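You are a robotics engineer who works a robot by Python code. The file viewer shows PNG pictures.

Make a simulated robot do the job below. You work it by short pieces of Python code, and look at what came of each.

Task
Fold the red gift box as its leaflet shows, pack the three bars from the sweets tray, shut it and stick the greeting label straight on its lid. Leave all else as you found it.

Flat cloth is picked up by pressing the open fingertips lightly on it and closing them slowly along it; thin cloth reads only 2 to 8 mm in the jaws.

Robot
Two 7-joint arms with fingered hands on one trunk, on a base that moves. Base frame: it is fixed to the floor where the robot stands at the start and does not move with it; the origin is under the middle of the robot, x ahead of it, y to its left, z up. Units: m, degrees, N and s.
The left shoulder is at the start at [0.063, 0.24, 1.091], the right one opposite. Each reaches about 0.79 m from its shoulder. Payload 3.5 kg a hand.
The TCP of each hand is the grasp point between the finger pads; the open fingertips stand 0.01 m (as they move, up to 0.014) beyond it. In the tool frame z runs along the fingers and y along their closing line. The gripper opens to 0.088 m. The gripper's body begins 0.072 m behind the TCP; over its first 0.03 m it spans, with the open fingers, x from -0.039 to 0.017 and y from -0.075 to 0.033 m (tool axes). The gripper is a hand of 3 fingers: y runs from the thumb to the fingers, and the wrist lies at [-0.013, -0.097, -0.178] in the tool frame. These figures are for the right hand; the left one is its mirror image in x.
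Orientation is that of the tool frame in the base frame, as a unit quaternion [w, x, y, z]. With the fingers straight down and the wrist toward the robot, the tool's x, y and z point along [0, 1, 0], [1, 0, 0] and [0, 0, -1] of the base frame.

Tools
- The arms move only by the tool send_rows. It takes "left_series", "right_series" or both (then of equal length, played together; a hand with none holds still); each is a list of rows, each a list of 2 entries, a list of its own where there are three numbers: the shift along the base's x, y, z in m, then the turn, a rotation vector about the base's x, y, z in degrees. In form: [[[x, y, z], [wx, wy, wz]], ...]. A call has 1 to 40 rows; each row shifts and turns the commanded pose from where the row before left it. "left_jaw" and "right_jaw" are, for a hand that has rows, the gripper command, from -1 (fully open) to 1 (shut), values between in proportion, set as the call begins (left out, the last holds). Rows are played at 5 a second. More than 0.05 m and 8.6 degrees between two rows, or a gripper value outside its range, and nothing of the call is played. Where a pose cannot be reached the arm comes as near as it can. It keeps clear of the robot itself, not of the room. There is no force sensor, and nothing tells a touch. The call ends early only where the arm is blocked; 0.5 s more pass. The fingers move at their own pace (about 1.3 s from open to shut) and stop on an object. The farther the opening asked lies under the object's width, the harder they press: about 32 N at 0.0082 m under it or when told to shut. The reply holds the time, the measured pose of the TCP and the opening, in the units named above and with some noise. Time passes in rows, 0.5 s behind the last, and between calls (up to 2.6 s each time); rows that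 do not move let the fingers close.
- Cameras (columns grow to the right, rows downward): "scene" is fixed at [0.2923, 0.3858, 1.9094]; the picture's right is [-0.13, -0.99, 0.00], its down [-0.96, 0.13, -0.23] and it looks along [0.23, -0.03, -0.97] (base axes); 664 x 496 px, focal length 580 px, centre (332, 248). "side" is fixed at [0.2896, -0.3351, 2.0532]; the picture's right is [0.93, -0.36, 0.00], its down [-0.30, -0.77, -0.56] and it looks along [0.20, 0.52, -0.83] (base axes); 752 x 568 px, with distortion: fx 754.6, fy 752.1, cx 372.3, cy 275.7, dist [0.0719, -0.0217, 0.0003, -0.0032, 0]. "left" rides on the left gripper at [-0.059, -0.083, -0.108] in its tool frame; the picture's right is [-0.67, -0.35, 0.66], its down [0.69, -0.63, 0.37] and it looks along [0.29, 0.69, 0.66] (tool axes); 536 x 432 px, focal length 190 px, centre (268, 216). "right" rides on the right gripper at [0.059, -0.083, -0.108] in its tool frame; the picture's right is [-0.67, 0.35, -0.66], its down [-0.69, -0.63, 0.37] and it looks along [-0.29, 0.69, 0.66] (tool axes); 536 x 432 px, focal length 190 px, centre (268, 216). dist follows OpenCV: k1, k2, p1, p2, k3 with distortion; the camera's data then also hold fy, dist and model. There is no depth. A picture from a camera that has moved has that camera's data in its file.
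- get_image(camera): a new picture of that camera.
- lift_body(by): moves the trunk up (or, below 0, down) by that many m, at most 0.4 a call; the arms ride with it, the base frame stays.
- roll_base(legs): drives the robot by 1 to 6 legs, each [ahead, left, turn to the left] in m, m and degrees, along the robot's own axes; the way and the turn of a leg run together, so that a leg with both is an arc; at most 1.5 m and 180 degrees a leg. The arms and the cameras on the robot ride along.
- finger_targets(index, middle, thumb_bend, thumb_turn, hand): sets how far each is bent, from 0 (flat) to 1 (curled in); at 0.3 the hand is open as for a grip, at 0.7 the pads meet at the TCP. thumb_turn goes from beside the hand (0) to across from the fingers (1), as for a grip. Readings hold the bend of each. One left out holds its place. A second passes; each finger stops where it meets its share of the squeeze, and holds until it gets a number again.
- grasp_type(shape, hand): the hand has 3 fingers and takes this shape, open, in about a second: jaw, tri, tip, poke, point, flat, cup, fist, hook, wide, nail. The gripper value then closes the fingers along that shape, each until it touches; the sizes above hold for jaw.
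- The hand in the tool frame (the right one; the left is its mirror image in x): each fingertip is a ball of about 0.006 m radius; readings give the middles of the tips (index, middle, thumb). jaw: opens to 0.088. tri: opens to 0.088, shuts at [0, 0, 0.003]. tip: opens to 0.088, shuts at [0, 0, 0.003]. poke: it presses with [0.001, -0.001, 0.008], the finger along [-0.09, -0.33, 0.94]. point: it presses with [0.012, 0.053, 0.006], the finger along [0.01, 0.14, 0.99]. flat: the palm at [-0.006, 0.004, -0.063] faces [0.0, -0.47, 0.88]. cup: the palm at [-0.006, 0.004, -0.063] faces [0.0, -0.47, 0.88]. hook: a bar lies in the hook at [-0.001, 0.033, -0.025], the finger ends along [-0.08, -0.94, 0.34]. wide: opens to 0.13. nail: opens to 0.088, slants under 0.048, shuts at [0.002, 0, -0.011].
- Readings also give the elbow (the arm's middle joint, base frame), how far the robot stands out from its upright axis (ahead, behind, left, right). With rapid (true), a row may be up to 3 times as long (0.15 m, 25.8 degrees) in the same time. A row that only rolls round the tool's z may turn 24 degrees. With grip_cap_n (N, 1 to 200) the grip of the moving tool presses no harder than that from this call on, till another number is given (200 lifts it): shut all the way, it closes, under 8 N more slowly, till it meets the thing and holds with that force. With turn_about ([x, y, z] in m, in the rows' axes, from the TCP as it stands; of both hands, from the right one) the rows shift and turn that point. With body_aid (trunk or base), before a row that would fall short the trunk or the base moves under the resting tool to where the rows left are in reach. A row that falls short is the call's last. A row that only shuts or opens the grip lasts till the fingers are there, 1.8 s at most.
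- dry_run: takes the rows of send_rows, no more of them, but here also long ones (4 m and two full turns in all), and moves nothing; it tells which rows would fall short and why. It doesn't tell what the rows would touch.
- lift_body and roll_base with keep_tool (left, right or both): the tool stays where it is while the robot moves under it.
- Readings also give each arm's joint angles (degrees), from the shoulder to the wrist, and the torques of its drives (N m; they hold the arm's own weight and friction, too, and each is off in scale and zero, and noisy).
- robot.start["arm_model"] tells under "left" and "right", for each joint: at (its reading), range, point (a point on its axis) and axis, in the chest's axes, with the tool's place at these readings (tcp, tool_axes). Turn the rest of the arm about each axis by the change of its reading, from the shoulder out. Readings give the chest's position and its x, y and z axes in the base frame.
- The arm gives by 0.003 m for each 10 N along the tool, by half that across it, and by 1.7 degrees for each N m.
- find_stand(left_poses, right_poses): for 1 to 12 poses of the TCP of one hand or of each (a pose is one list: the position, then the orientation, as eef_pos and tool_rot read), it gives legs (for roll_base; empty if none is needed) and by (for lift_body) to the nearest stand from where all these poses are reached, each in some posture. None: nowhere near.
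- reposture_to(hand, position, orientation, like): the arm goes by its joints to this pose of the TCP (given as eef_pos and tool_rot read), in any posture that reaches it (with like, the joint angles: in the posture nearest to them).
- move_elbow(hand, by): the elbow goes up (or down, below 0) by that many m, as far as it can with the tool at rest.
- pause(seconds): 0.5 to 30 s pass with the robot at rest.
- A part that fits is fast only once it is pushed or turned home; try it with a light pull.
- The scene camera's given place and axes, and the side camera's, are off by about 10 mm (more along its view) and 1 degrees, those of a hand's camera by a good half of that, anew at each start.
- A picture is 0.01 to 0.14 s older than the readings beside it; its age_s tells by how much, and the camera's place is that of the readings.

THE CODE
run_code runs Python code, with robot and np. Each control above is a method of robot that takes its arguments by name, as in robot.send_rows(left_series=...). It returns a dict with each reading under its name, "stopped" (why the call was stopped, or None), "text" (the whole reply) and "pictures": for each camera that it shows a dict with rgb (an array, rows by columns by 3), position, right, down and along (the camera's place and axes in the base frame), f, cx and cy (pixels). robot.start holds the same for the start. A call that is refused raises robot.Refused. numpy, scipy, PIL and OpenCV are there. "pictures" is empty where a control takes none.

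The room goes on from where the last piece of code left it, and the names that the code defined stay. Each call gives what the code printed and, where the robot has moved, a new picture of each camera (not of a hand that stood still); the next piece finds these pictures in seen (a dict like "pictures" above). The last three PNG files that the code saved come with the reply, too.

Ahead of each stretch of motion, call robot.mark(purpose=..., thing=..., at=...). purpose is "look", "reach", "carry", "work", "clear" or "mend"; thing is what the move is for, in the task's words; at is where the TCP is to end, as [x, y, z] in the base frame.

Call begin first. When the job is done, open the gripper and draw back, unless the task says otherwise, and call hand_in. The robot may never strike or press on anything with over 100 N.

Request:
begin()

```text
The code runs in /workdir/runs/start0.
time_s: 0.0
left_eef_pos: [0.3642, 0.3722, 1.01]
left_tool_rot: [-0.001, 0.708, 0.707, -0.001]
left_width: 0.0875
left_shape: jaw
left_bend: [0.3, 0.3, 0.3, 0.97]
left_fingertips: [[-0.0053, 0.0493, 0.0017], [0.0094, 0.0501, 0.0038], [-0.0001, -0.0501, 0.0003]]
left_joint angles: [-25.6, 86.0, 60.1, 137.5, 111.8, -92.6, 67.7]
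left_joint torques: [1.85, 7.35, 4.36, -1.29, -0.16, 0.13, -0.12]
left_elbow: [0.0407, 0.5426, 1.1043]
right_eef_pos: [0.4049, -0.0129, 1.0927]
right_tool_rot: [-0.001, 0.707, 0.707, 0.0]
right_width: 0.0874
right_shape: jaw
right_bend: [0.3, 0.3, 0.3, 0.97]
right_fingertips: [[0.0053, 0.0489, 0.0029], [-0.0084, 0.0498, 0.003], [-0.0005, -0.0498, 0.0004]]
right_joint angles: [130.8, 50.2, -75.2, 122.3, -127.2, 111.0, -114.8]
right_joint torques: [7.11, 2.95, 3.98, -2.46, -0.58, 0.0, 0.05]
right_elbow: [0.3287, -0.3138, 1.2831]
trunk travel left (down, up): [-0.175, 0.28]
robot x, y, heading: [-0.0014, 0.0017, 0.2]
stands out: [0.469, 0.23, 0.61, 0.365]
chest position: [0.0342, 0.0024, 1.0957]
chest axes: [[0.9783, -0.0003, -0.2074], [0.0, 1.0, -0.0013], [0.2074, 0.0013, 0.9783]]
at 0 s; pictures: scene, right, left, side
```

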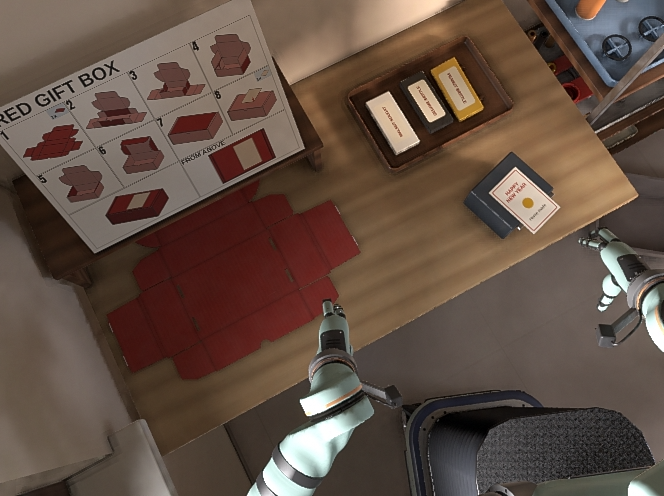

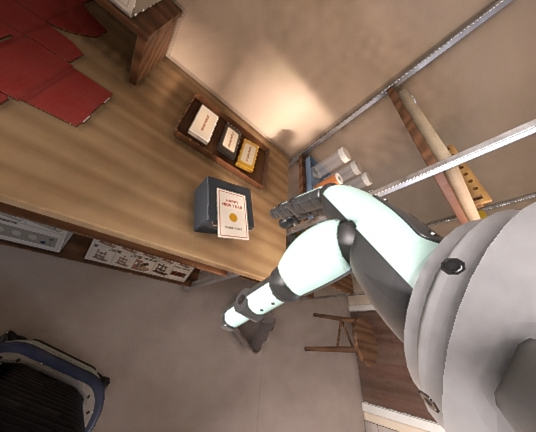

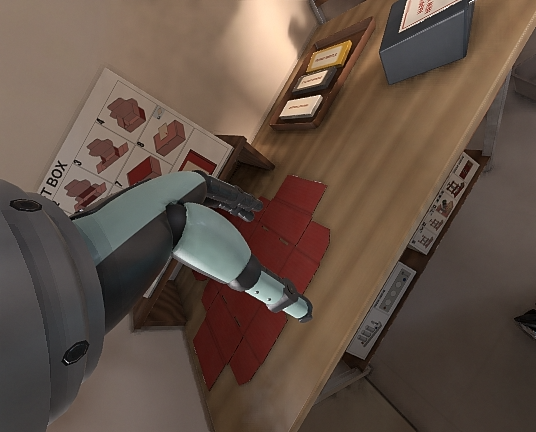

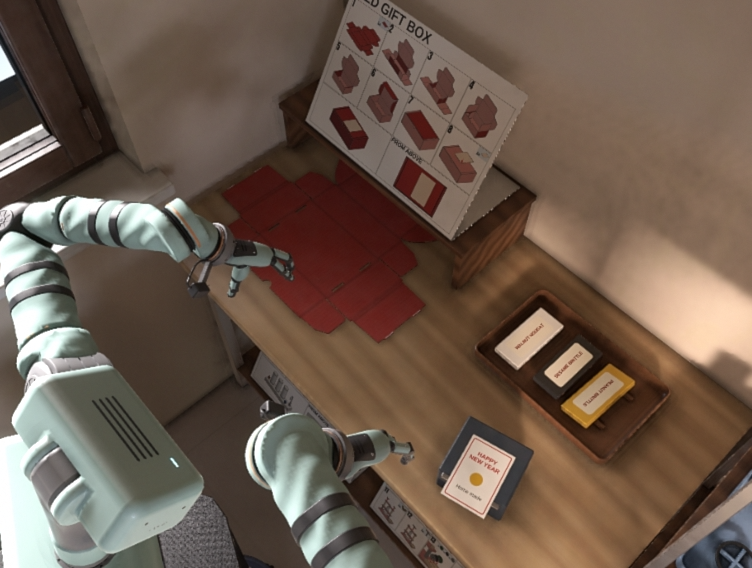

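```python
import numpy as np, cv2, os
from PIL import Image
print(robot.start.keys())
P=robot.start['pictures']
for k,v in P.items():
    print(k,{a:(b if a!='rgb' else b.shape) for a,b in v.items()})
print(robot.start['arm_model'])
print(robot.start['text'])
def crop(img,x0,y0,x1,y1,s,name):
    im=Image.fromarray(np.asarray(img)[y0:y1,x0:x1].astype(np.uint8)).resize((int((x1-x0)*s),int((y1-y0)*s)),Image.LANCZOS)
    im.save(name); return im
crop(P['scene']['rgb'],0,0,320,260,4,'a.png')
crop(P['side']['rgb'],290,0,540,250,5,'b.png')
crop(P['scene']['rgb'],90,160,380,400,4,'c.png')
print(os.getcwd(), os.listdir('.'))
```

```text
dict_keys(['stopped', 'text', 'time_s', 'left_eef_pos', 'left_tool_rot', 'left_width', 'left_shape', 'left_bend', 'left_fingertips', 'left_joint angles', 'left_joint torques', 'left_elbow', 'right_eef_pos', 'right_tool_rot', 'right_width', 'right_shape', 'right_bend', 'right_fingertips', 'right_joint angles', 'right_joint torques', 'right_elbow', 'trunk travel left (down, up)', 'robot x, y, heading', 'stands out', 'chest position', 'chest axes', 'pictures', 'arm_model'])
scene {'position': array([0.2923, 0.3858, 1.9094]), 'right': array([-0.1297, -0.9916,  0.    ]), 'down': array([-0.965 ,  0.1262, -0.23  ]), 'along': array([ 0.228 , -0.0298, -0.9732]), 'f': 580.2, 'cx': 332.0, 'cy': 248.0, 'age_s': 0.016, 'rgb': (496, 664, 3)}
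right {'position': array([0.3212, 0.0479, 1.2011]), 'right': array([ 0.3499, -0.6691,  0.6556]), 'down': array([-0.629 , -0.6864, -0.3648]), 'along': array([ 0.6942, -0.2848, -0.6611]), 'f': 189.7, 'cx': 268.0, 'cy': 216.0, 'age_s': 0.033, 'rgb': (432, 536, 3)}
left {'position': array([0.2797, 0.3144, 1.1196]), 'right': array([-0.3487, -0.6714, -0.6539]), 'down': array([-0.629 ,  0.6849, -0.3678]), 'along': array([ 0.6948,  0.2831, -0.6612]), 'f': 189.7, 'cx': 268.0, 'cy': 216.0, 'age_s': 0.032, 'rgb': (432, 536, 3)}
side {'position': array([ 0.2896, -0.3351,  2.0532]), 'right': array([ 0.9312, -0.3645,  0.    ]), 'down': array([-0.3029, -0.7738, -0.5563]), 'along': array([ 0.2027,  0.518 , -0.831 ]), 'f': 754.6, 'cx': 372.3, 'cy': 275.7, 'fy': 752.1, 'dist': array([ 0.0719, -0.0217,  0.0003, -0.0032,  0.    ]), 'model': 'radial', 'age_s': 0.038, 'rgb': (568, 752, 3)}
{'left': {'at': [-25.56, 85.96, 60.06, 137.55, 111.83, -92.57, 67.67], 'range': [[-66.0, 170.0], [-23.0, 147.0], [-147.0, 147.0], [2.0, 144.0], [-164.0, 164.0], [-164.0, 164.0], [-172.0, 172.0]], 'point': [[0.0369, 0.1715, 0.001], [0.0283, 0.2384, 0.0029], [0.0142, 0.3275, -0.0003], [0.0042, 0.5398, 0.0091], [0.078, 0.5047, 0.0594], [0.205, 0.3825, 0.1413], [0.2465, 0.3826, 0.1053]], 'axis': [[0.001, -0.9549, -0.2968], [0.9032, 0.1283, -0.4097], [0.1564, -0.987, 0.0357], [0.5832, 0.0631, -0.8099], [-0.6534, 0.6288, -0.4215], [-0.9026, -0.3288, -0.2779], [-0.7554, -0.0014, 0.6552]], 'slides': [False, False, False, False, False, False, False], 'tcp': [0.3369, 0.3701, -0.0123], 'tool_axes': [[-0.0003, 1.0, 0.0017], [0.9779, 0.0, 0.209], [0.209, 0.0017, -0.9779]]}, 'right': {'at': [130.81, 50.2, -75.24, 122.26, -127.23, 110.98, -114.81], 'range': [[-66.0, 170.0], [-23.0, 147.0], [-147.0, 147.0], [2.0, 144.0], [-164.0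, 164.0], [-164.0, 164.0], [-172.0, 172.0]], 'point': [[0.037, -0.1745, 0.0005], [0.052, -0.2322, 0.032], [0.1092, -0.2646, 0.0939], [0.2493, -0.3134, 0.2464], [0.2553, -0.2181, 0.2552], [0.2277, -0.0274, 0.2293], [0.2692, -0.0273, 0.1932]], 'axis': [[-0.0005, -0.9557, 0.2943], [0.6555, -0.2225, -0.7216], [0.633, -0.3592, 0.6858], [-0.7388, -0.0157, 0.6737], [-0.1423, 0.9808, -0.1333], [-0.1383, 0.3648, -0.9208], [0.7549, 0.0018, -0.6559]], 'slides': [False, False, False, False, False, False, False], 'tcp': [0.3594, -0.0143, 0.0756], 'tool_axes': [[-0.0008, 1.0, 0.0017], [0.9781, 0.0005, 0.2082], [0.2082, 0.0019, -0.9781]]}}
time_s: 0.0
left_eef_pos: [0.3642, 0.3722, 1.01]
left_tool_rot: [-0.001, 0.708, 0.707, -0.001]
left_width: 0.0875
left_shape: jaw
left_bend: [0.3, 0.3, 0.3, 0.97]
left_fingertips: [[-0.0053, 0.0493, 0.0017], [0.0094, 0.0501, 0.0038], [-0.0001, -0.0501, 0.0003]]
left_joint angles: [-25.6, 86.0, 60.1, 137.5, 111.8, -92.6, 67.7]
left_joint torques: [1.85, 7.35, 4.36, -1.29, -0.16, 0.13, -0.12]
left_elbow: [0.0407, 0.5426, 1.1043]
right_eef_pos: [0.4049, -0.0129, 1.0927]
right_tool_rot: [-0.001, 0.707, 0.707, 0.0]
right_width: 0.0874
right_shape: jaw
right_bend: [0.3, 0.3, 0.3, 0.97]
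right_fingertips: [[0.0053, 0.0489, 0.0029], [-0.0084, 0.0498, 0.003], [-0.0005, -0.0498, 0.0004]]
right_joint angles: [130.8, 50.2, -75.2, 122.3, -127.2, 111.0, -114.8]
right_joint torques: [7.11, 2.95, 3.98, -2.46, -0.58, 0.0, 0.05]
right_elbow: [0.3287, -0.3138, 1.2831]
trunk travel left (down, up): [-0.175, 0.28]
robot x, y, heading: [-0.0014, 0.0017, 0.2]
stands out: [0.469, 0.23, 0.61, 0.365]
chest position: [0.0342, 0.0024, 1.0957]
chest axes: [[0.9783, -0.0003, -0.2074], [0.0, 1.0, -0.0013], [0.2074, 0.0013, 0.9783]]
/workdir/runs/start0 ['now.json', '.link', '.new', 'a.png', '.mark', 'c.png', '.shown', 'printed.txt', 'pics', 'b.png']
at 0 s; pictures: a.png, b.png, c.png
```

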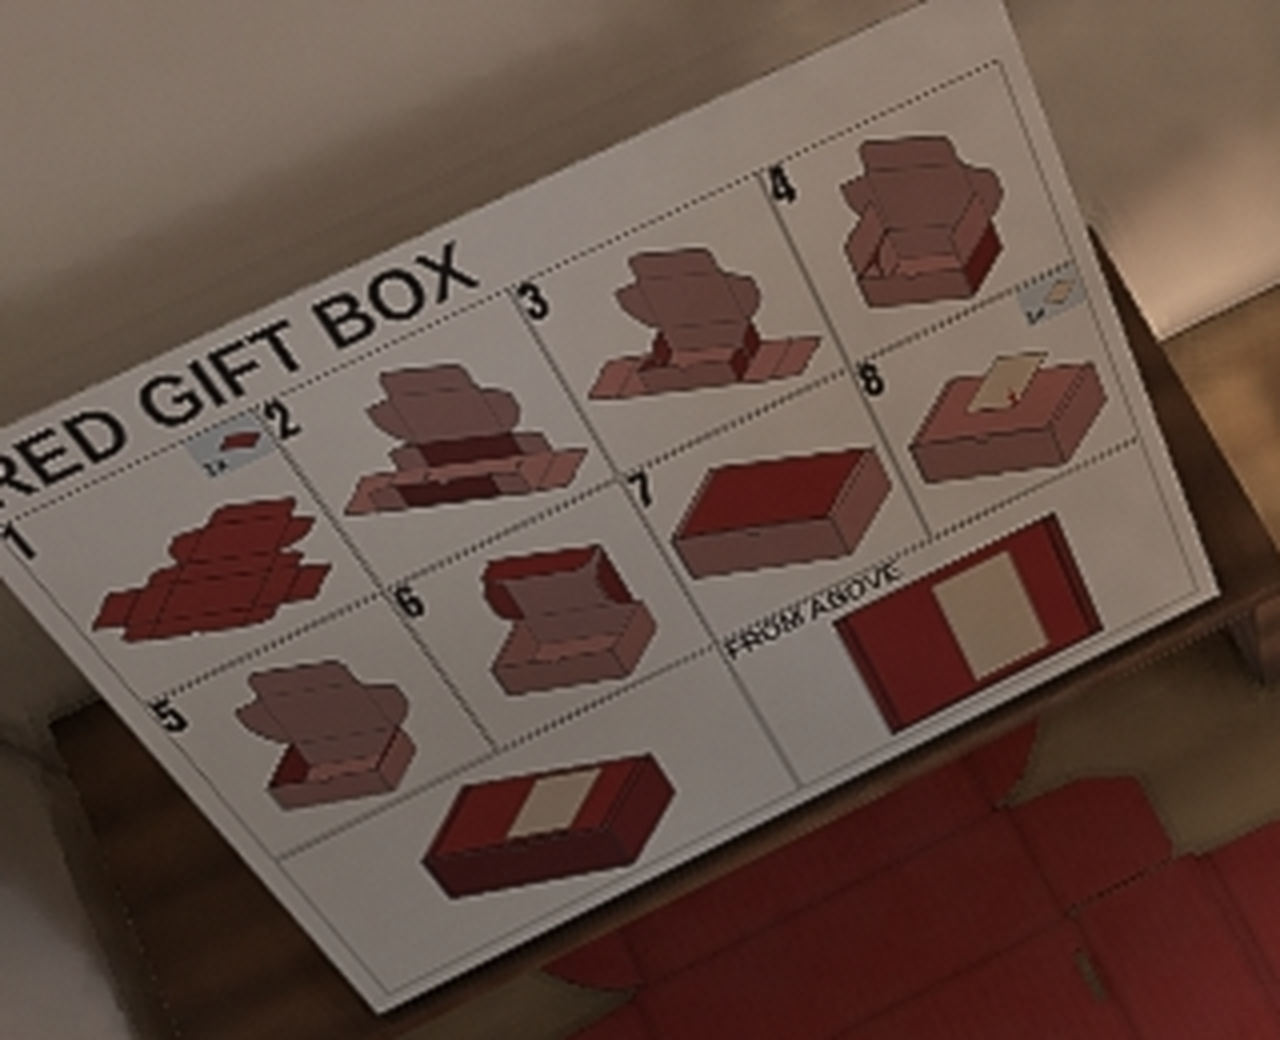

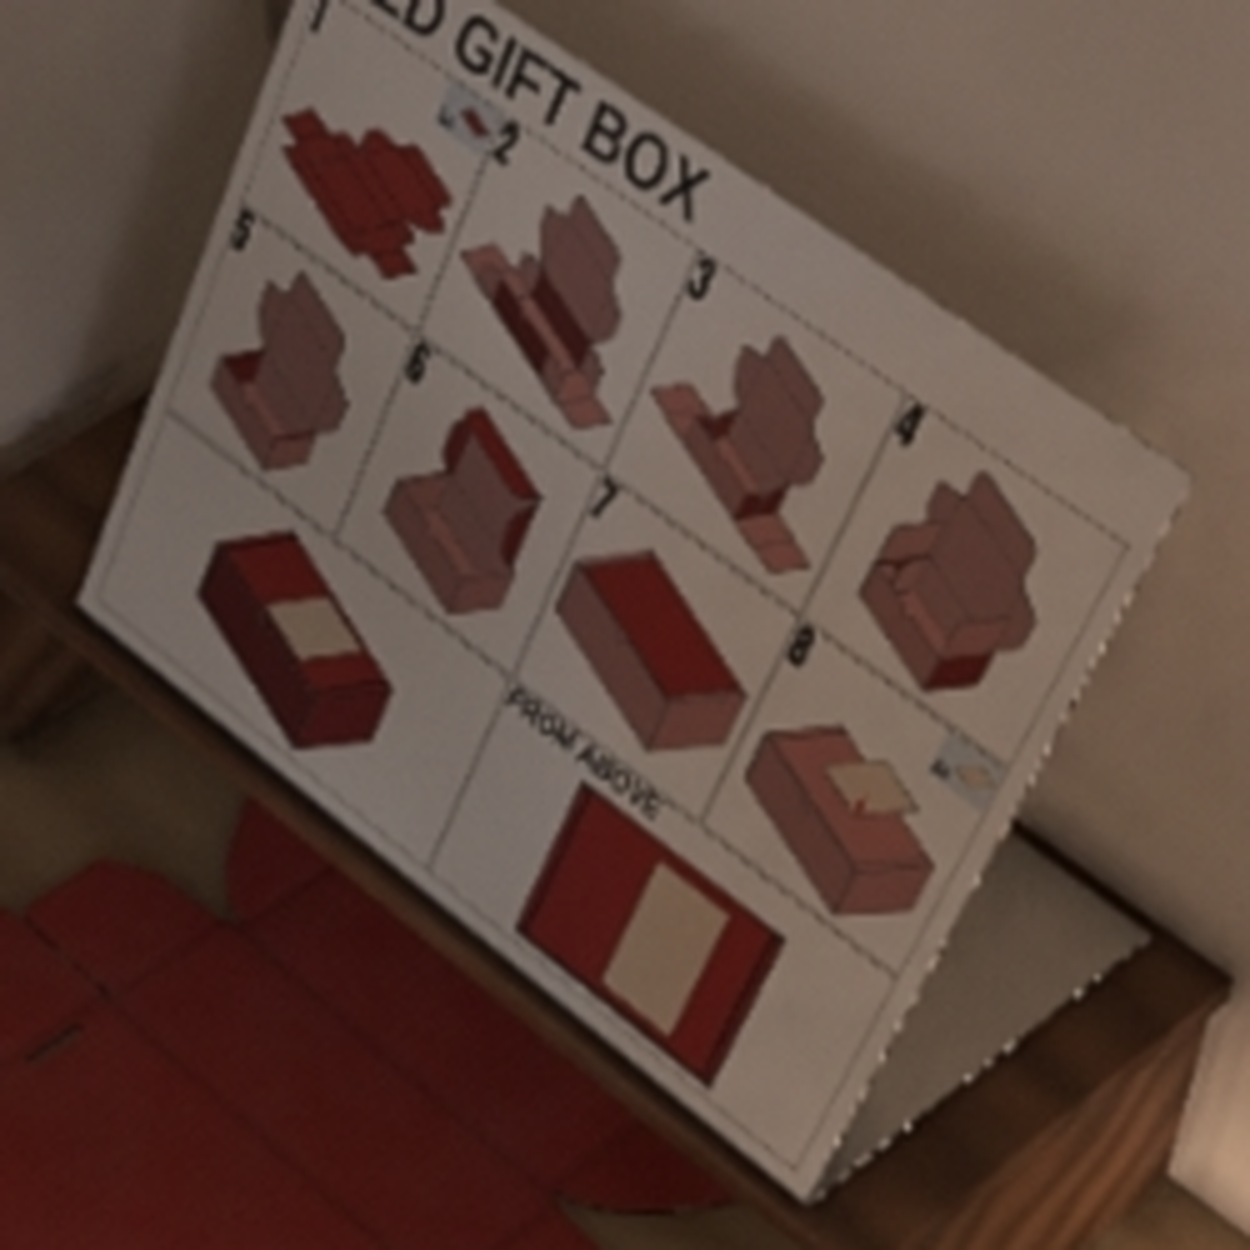

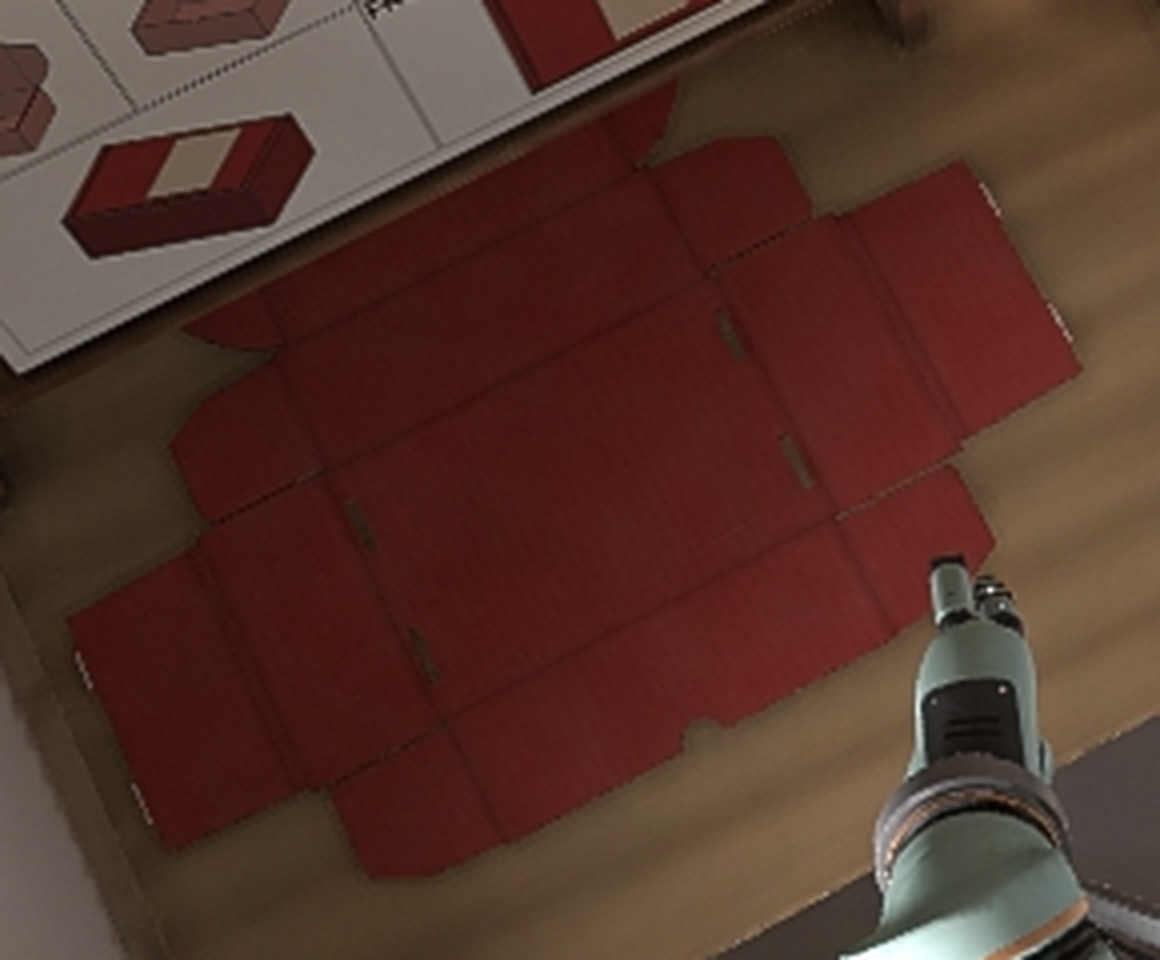

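```python
from scipy.spatial.transform import Rotation as Rot
def getpic(cam,n=1):
    acc=None
    for i in range(n):
        r=robot.get_image(camera=cam)
        p=r['pictures'][cam]
        acc=p['rgb'].astype(float) if acc is None else acc+p['rgb']
    p=dict(p); p['rgb']=np.clip(acc/n,0,255)
    return p
def camR(p): 
    return np.array([p['right'],p['down'],p['along']],float)
def proj(p,X):
    X=np.atleast_2d(np.asarray(X,float))
    c=(X-p['position'])@camR(p).T
    x=c[:,0]/c[:,2]; y=c[:,1]/c[:,2]
    if 'dist' in p:
        k1,k2,p1,p2,k3=p['dist']; r2=x*x+y*y
        d=1+k1*r2+k2*r2*r2+k3*r2**3
        x,y=x*d+2*p1*x*y+p2*(r2+2*x*x), y*d+p1*(r2+2*y*y)+2*p2*x*y
    return np.stack([p['f']*x+p['cx'],p.get('fy',p['f'])*y+p['cy']],1)
def ray(p,uv):
    u,v=uv
    x=(u-p['cx'])/p['f']; y=(v-p['cy'])/p.get('fy',p['f'])
    if 'dist' in p:
        q=cv2.undistortPoints(np.array([[[x,y]]],float),np.eye(3),np.array(p['dist'],float))[0,0]; x,y=q
    d=camR(p).T@np.array([x,y,1.]); return d/np.linalg.norm(d)
def onz(p,uv,z):
    d=ray(p,uv); t=(z-p['position'][2])/d[2]; return p['position']+t*d
def tri(obs):
    A=np.zeros((3,3)); b=np.zeros(3)
    for p,uv in obs:
        d=ray(p,uv); M=np.eye(3)-np.outer(d,d); A+=M; b+=M@p['position']
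    X=np.linalg.solve(A,b)
    return X,[np.round(proj(p,X)[0]-uv,1) for p,uv in obs]
def enh(img,g=0.6,gain=1.0):
    return np.clip(255*(np.clip(np.asarray(img,float)*gain,0,255)/255)**g,0,255)
def cropg(img,x0,y0,x1,y1,s,name,g=0.7,gain=1.0,grid=20):
    a=enh(img,g,gain)[y0:y1,x0:x1].astype(np.uint8)
    a=cv2.resize(a,None,fx=s,fy=s,interpolation=cv2.INTER_CUBIC)
    if grid:
        for x in range((x0//grid+1)*grid,x1,grid):
            X=int((x-x0+0.5)*s); cv2.line(a,(X,0),(X,8),(255,255,0),1); cv2.putText(a,str(x),(X-12,20),0,0.4,(255,255,0),1)
        for y in range((y0//grid+1)*grid,y1,grid):
            Y=int((y-y0+0.5)*s); cv2.line(a,(0,Y),(8,Y),(255,255,0),1); cv2.putText(a,str(y),(10,Y+4),0,0.4,(255,255,0),1)
    Image.fromarray(a).save(name)
S0={c:getpic(c,8) for c in ['scene','side','left','right']}
r=robot.get_image(camera='scene'); print(r['text'])
cropg(S0['side']['rgb'],200,140,470,360,4,'a.png')
cropg(S0['left']['rgb'],120,130,380,420,4,'b.png')
cropg(S0['right']['rgb'],0,0,300,260,4,'c.png')
```

```text
taken
at 0 s; pictures: a.png, b.png, c.png
```

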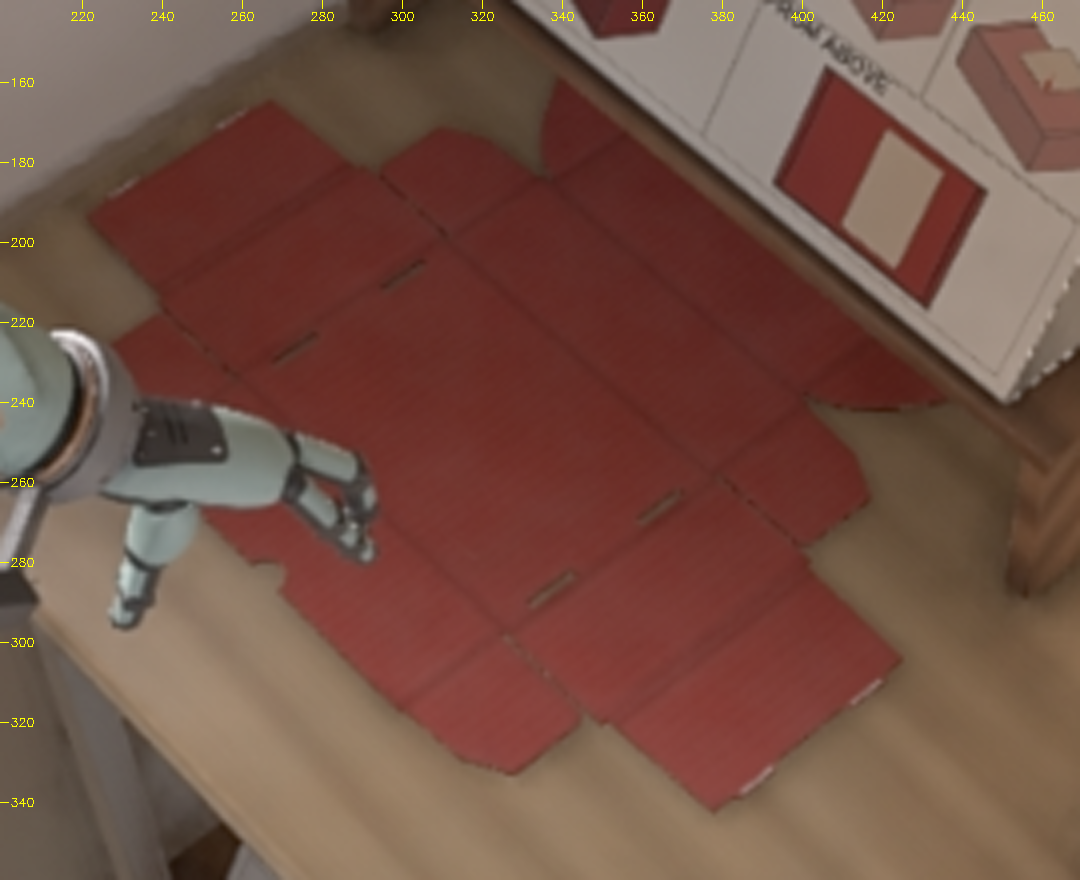

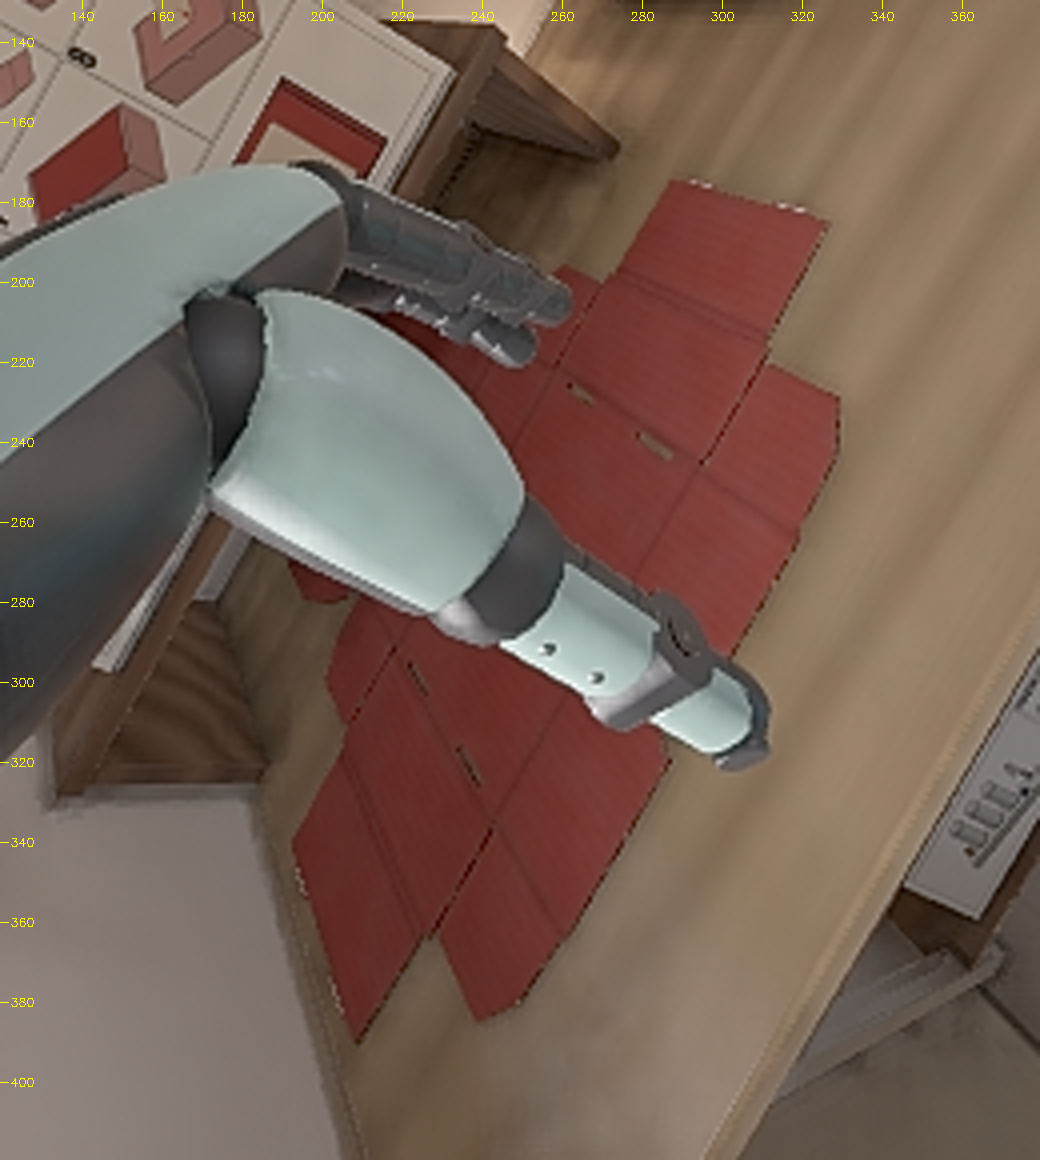

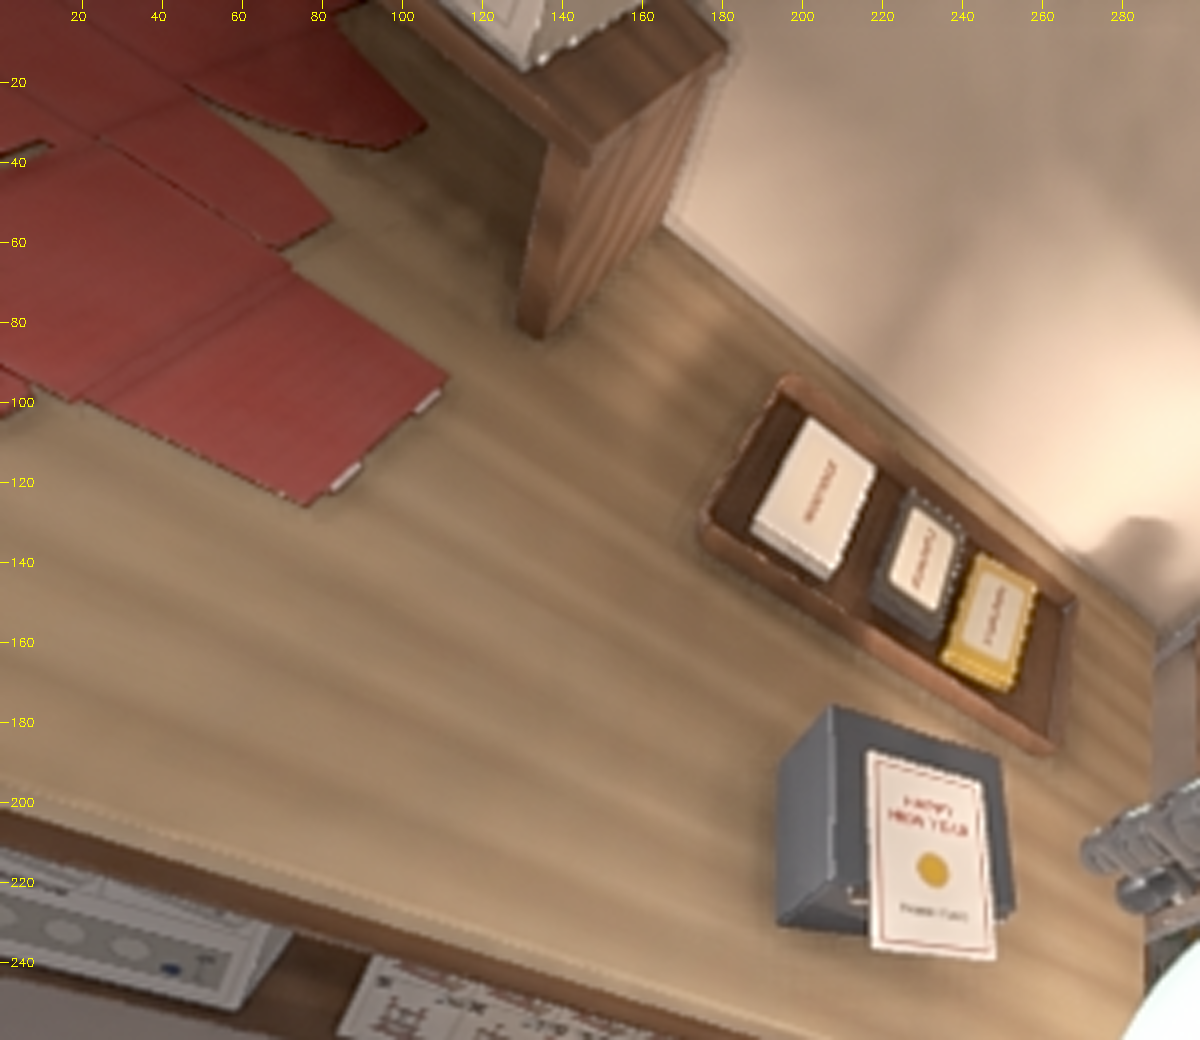

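```python
cropg(S0['scene']['rgb'],90,160,380,400,4,'a.png')
cropg(S0['scene']['rgb'],330,10,664,260,4,'b.png')
cropg(S0['side']['rgb'],420,260,700,540,4,'c.png')
```

```text
at 0 s; pictures: a.png, b.png, c.png
```

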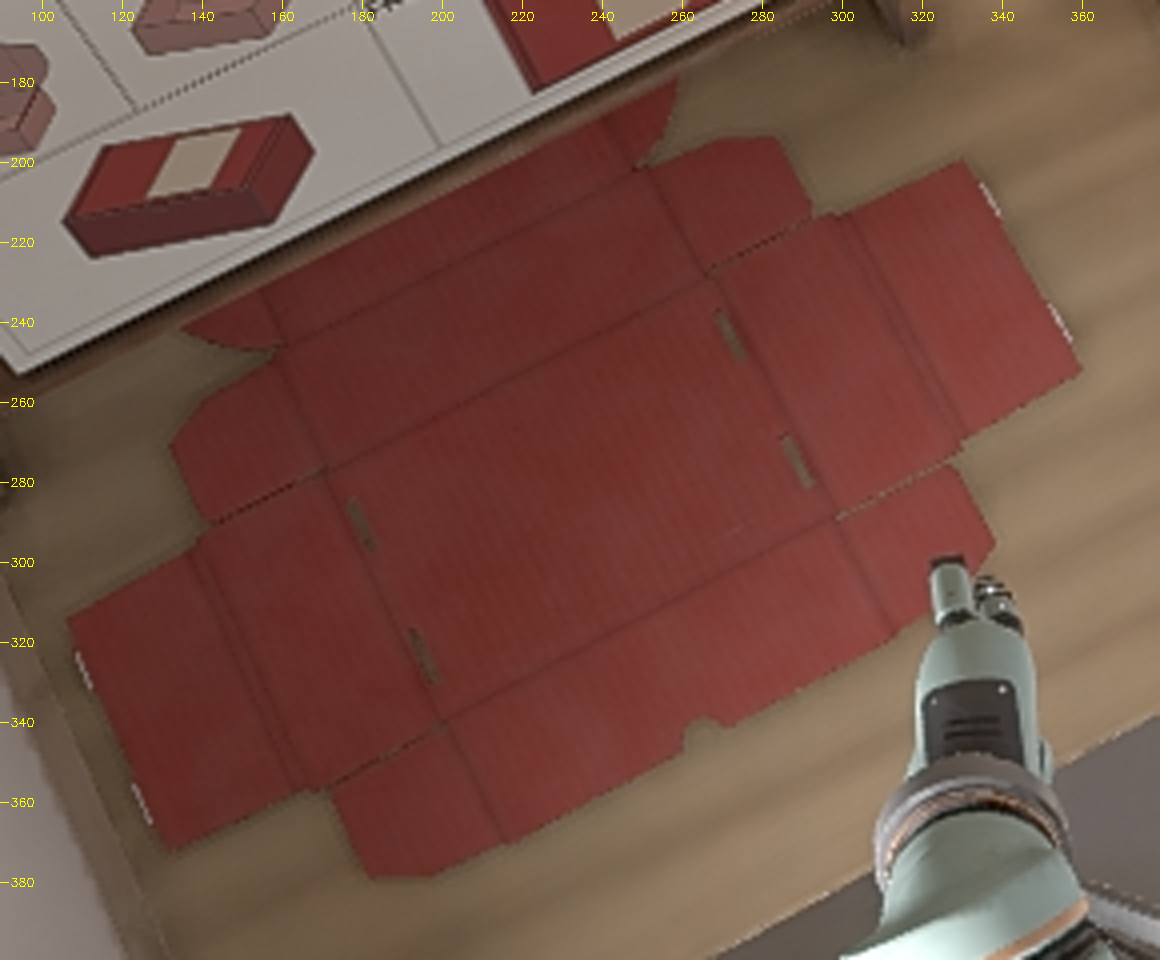

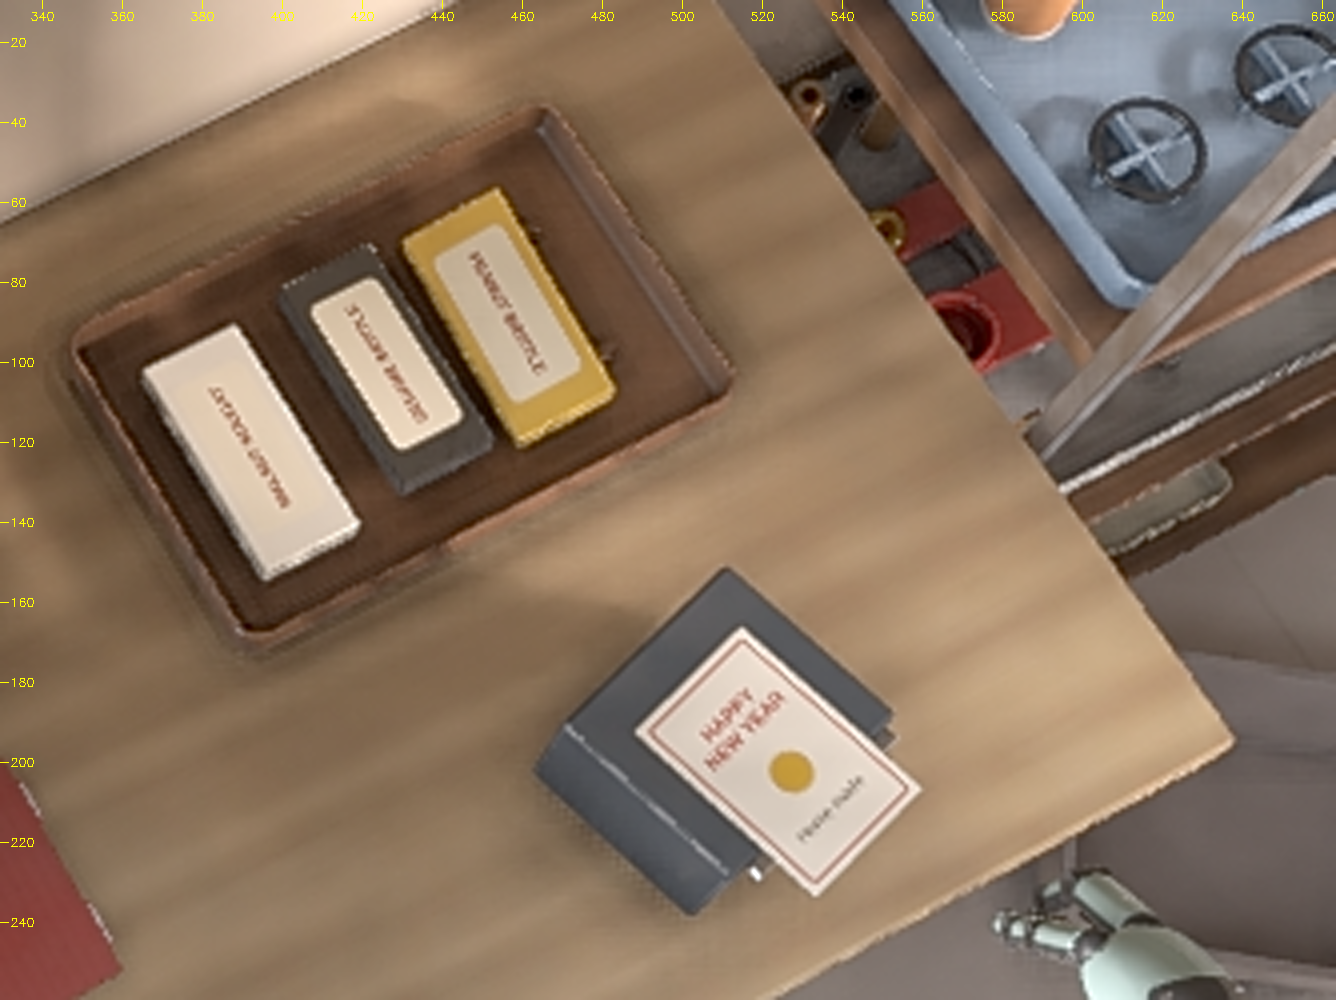

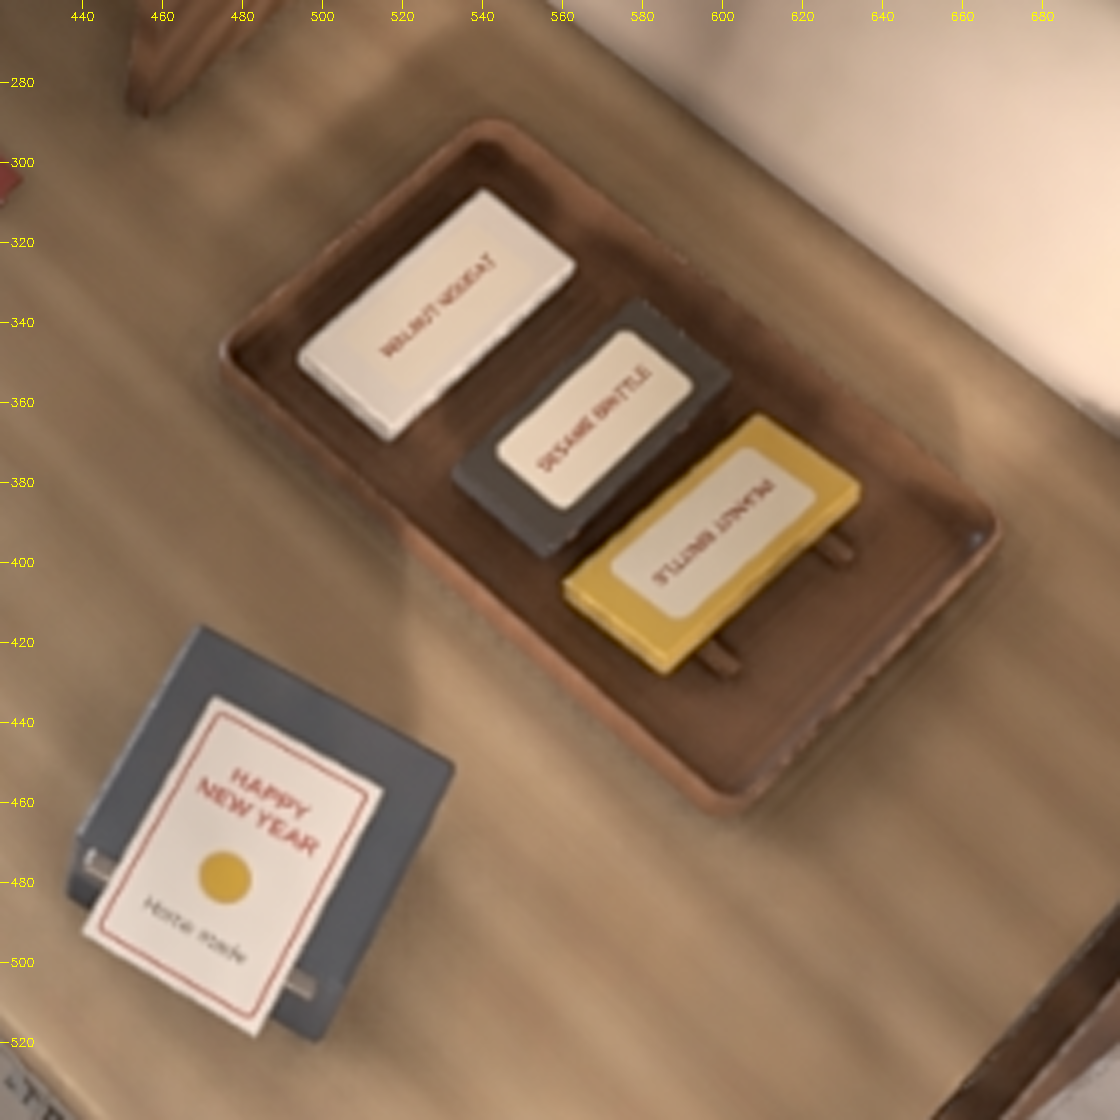

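```python
from scipy.optimize import least_squares
def cp(x0,y0,s): return lambda X,Y: np.array([x0+X/s-0.5,y0+Y/s-0.5])
sa=cp(90,160,4); sb=cp(330,10,4); da=cp(200,140,4); dc=cp(420,260,4); la=cp(120,130,4); ra=cp(0,0,4)
OBS={
'RF':{'scene':sa(962,158),'side':da(903,659),'left':la(671,179),'right':ra(449,377)},
'RN':{'scene':sa(1082,369),'side':da(714,812),'left':la(829,222),'right':ra(306,507)},
'LF':{'scene':sa(67,620),'side':da(271,99),'left':la(293,850)},
'LN':{'scene':sa(172,853),'side':da(86,216),'left':la(357,1045)},
'sRF':{'scene':sa(732,335),'side':da(658,507),'left':la(581,393)},
'sRN':{'scene':sa(797,462),'side':da(553,590),'left':la(655,445)},
'sLF':{'scene':sa(361,525),'side':da(403,274),'left':la(418,679)},
'sLN':{'scene':sa(424,656),'side':da(295,348),'left':la(469,766)},
'eRN':{'scene':sa(995,543),'side':da(515,775),'left':la(838,398)},
'eRF':{'scene':sa(778,138),'side':da(871,497),'right':ra(333,217)},
'eLN':{'scene':sa(372,877),'left':la(478,1021)},
'eLF':{'scene':sa(170,447),'side':da(441,127)},
'lTL':{'scene':sb(636,732),'side':dc(214,696),'right':ra(868,750)},
'lTR':{'scene':sb(742,626),'side':dc(384,790),'right':ra(981,784)},
'lBR':{'scene':sb(922,789),'side':dc(256,1037),'right':ra(996,960)},
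'lBL':{'scene':sb(815,896),'side':dc(82,931),'right':ra(872,948)},
'ldot':{'scene':sb(791,772),'side':dc(225,877),'right':ra(933,870)},
'wFL':{'scene':sb(142,371),'side':dc(484,189),'right':ra(811,418)},
'wFR':{'scene':sb(236,323),'side':dc(576,263),'right':ra(876,466)},
'wNR':{'scene':sb(360,522),'side':dc(388,430),'right':ra(833,567)},
'wNL':{'scene':sb(265,574),'side':dc(298,354),'right':ra(754,519)},
}
for k,o in OBS.items():
    X,res=tri([(S0[c],uv) for c,uv in o.items()]); print(k,np.round(X,4),res)
def q2R(q): return Rot.from_quat([q[1],q[2],q[3],q[0]]).as_matrix()
st=robot.start
def tips(r,h): return np.array(r[h+'_eef_pos'])+np.array(r[h+'_fingertips'])@q2R(r[h+'_tool_rot']).T
for c in S0:
    for h in ['left','right']: print(c,h,np.round(proj(S0[c],tips(st,h)),1).tolist())
cropg(S0['scene']['rgb'],560,210,664,330,8,'a.png',grid=10)
cropg(S0['side']['rgb'],370,410,440,480,10,'b.png',grid=10)
cropg(S0['side']['rgb'],210,230,310,310,10,'c.png',grid=10)
```

```text
RF [0.6587 0.3427 0.8055] [array([-0.4, -3.6]), array([-3.1,  1.2]), array([2.2, 0.8]), array([ 0.4, -2.3])]
RN [0.5437 0.2981 0.8047] [array([-0.2, -3.5]), array([-2.6,  0.9]), array([2.4, 0.9]), array([-0. , -2.1])]
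LF [0.4803 0.7946 0.8111] [array([-1. , -1.7]), array([-2.2,  1.6]), array([-0.2, -0.9])]
LN [0.3662 0.7491 0.8129] [array([-0.5, -2.1]), array([-1.6,  1.3]), array([-0.5,  0.3])]
sRF [0.5795 0.4659 0.8135] [array([-0.4, -2.9]), array([-2.8,  0.5]), array([ 0.7, -0.1])]
sRN [0.5144 0.4412 0.8109] [array([-0.2, -3.5]), array([-3.,  0.]), array([1.2, 0.1])]
sLF [0.5085 0.6519 0.8131] [array([-0.6, -2.4]), array([-2.3,  1.1]), array([ 0. , -0.3])]
sLN [0.4421 0.6257 0.8142] [array([-0.1, -2.5]), array([-2.1,  0.6]), array([0.2, 0.2])]
eRN [0.4637 0.3519 0.8082] [array([-0.3, -3.6]), array([-2.7, -0.4]), array([2. , 0.5])]
eRF [0.6814 0.4343 0.8029] [array([-1.1, -3.2]), array([-3. ,  2.8]), array([ 0.1, -0.8])]
eLN [0.3419 0.6568 0.8144] [array([ 0.2, -1.4]), array([0.2, 1.9])]
eLF [0.559  0.7395 0.8153] [array([-0.5, -3. ]), array([-2.5,  1.3])]
lTL [0.6107 0.0481 0.8737] [array([-0.3, -3.9]), array([-3.8,  1.4]), array([-0.1,  0.4])]
lTR [ 0.657  -0.0125  0.8723] [array([-0.3, -4. ]), array([-4.1,  1.8]), array([-0.1,  0.3])]
lBR [ 0.567  -0.0808  0.8706] [array([-0.2, -4.1]), array([-3.9,  1.1]), array([-0.4,  0.7])]
lBL [ 0.5216 -0.02    0.8706] [array([-0.2, -3.6]), array([-3.6,  1.5]), array([-0.4,  0.2])]
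ldot [ 0.5825 -0.021   0.8717] [array([-0.2, -3.9]), array([-3.9,  1.5]), array([-0.3,  0.4])]
wFL [0.8522 0.246  0.8228] [array([-0.8, -4.5]), array([-4.2,  2.8]), array([0., 0.])]
wFR [0.8718 0.1947 0.8242] [array([-1. , -4.4]), array([-4.5,  2.4]), array([0.4, 0.4])]
wNR [0.7522 0.1495 0.8247] [array([-0.7, -3.4]), array([-3.6,  1.6]), array([0.3, 0.4])]
wNL [0.7327 0.2005 0.821 ] [array([-0.7, -3.6]), array([-3.7,  1.8]), array([0.3, 0.3])]
scene left [[334.0, 304.4], [324.6, 305.2], [339.0, 369.3]]
scene right [[585.1, 236.4], [594.1, 234.6], [605.9, 302.3]]
side left [[287.8, 276.1], [285.7, 269.9], [228.5, 291.4]]
side right [[397.5, 450.9], [402.1, 460.0], [328.5, 481.2]]
left left [[258.6, 208.4], [250.0, 219.1], [303.3, 314.0]]
left right [[938.0, -1005.5], [1020.5, -1129.6], [-1523.4, 2433.4]]
right left [[-311.0, -172.8], [-345.1, -200.6], [-1975.4, -749.1]]
right right [[279.0, 211.1], [288.3, 220.3], [237.1, 317.5]]
at 0 s; pictures: a.png, b.png, c.png
```

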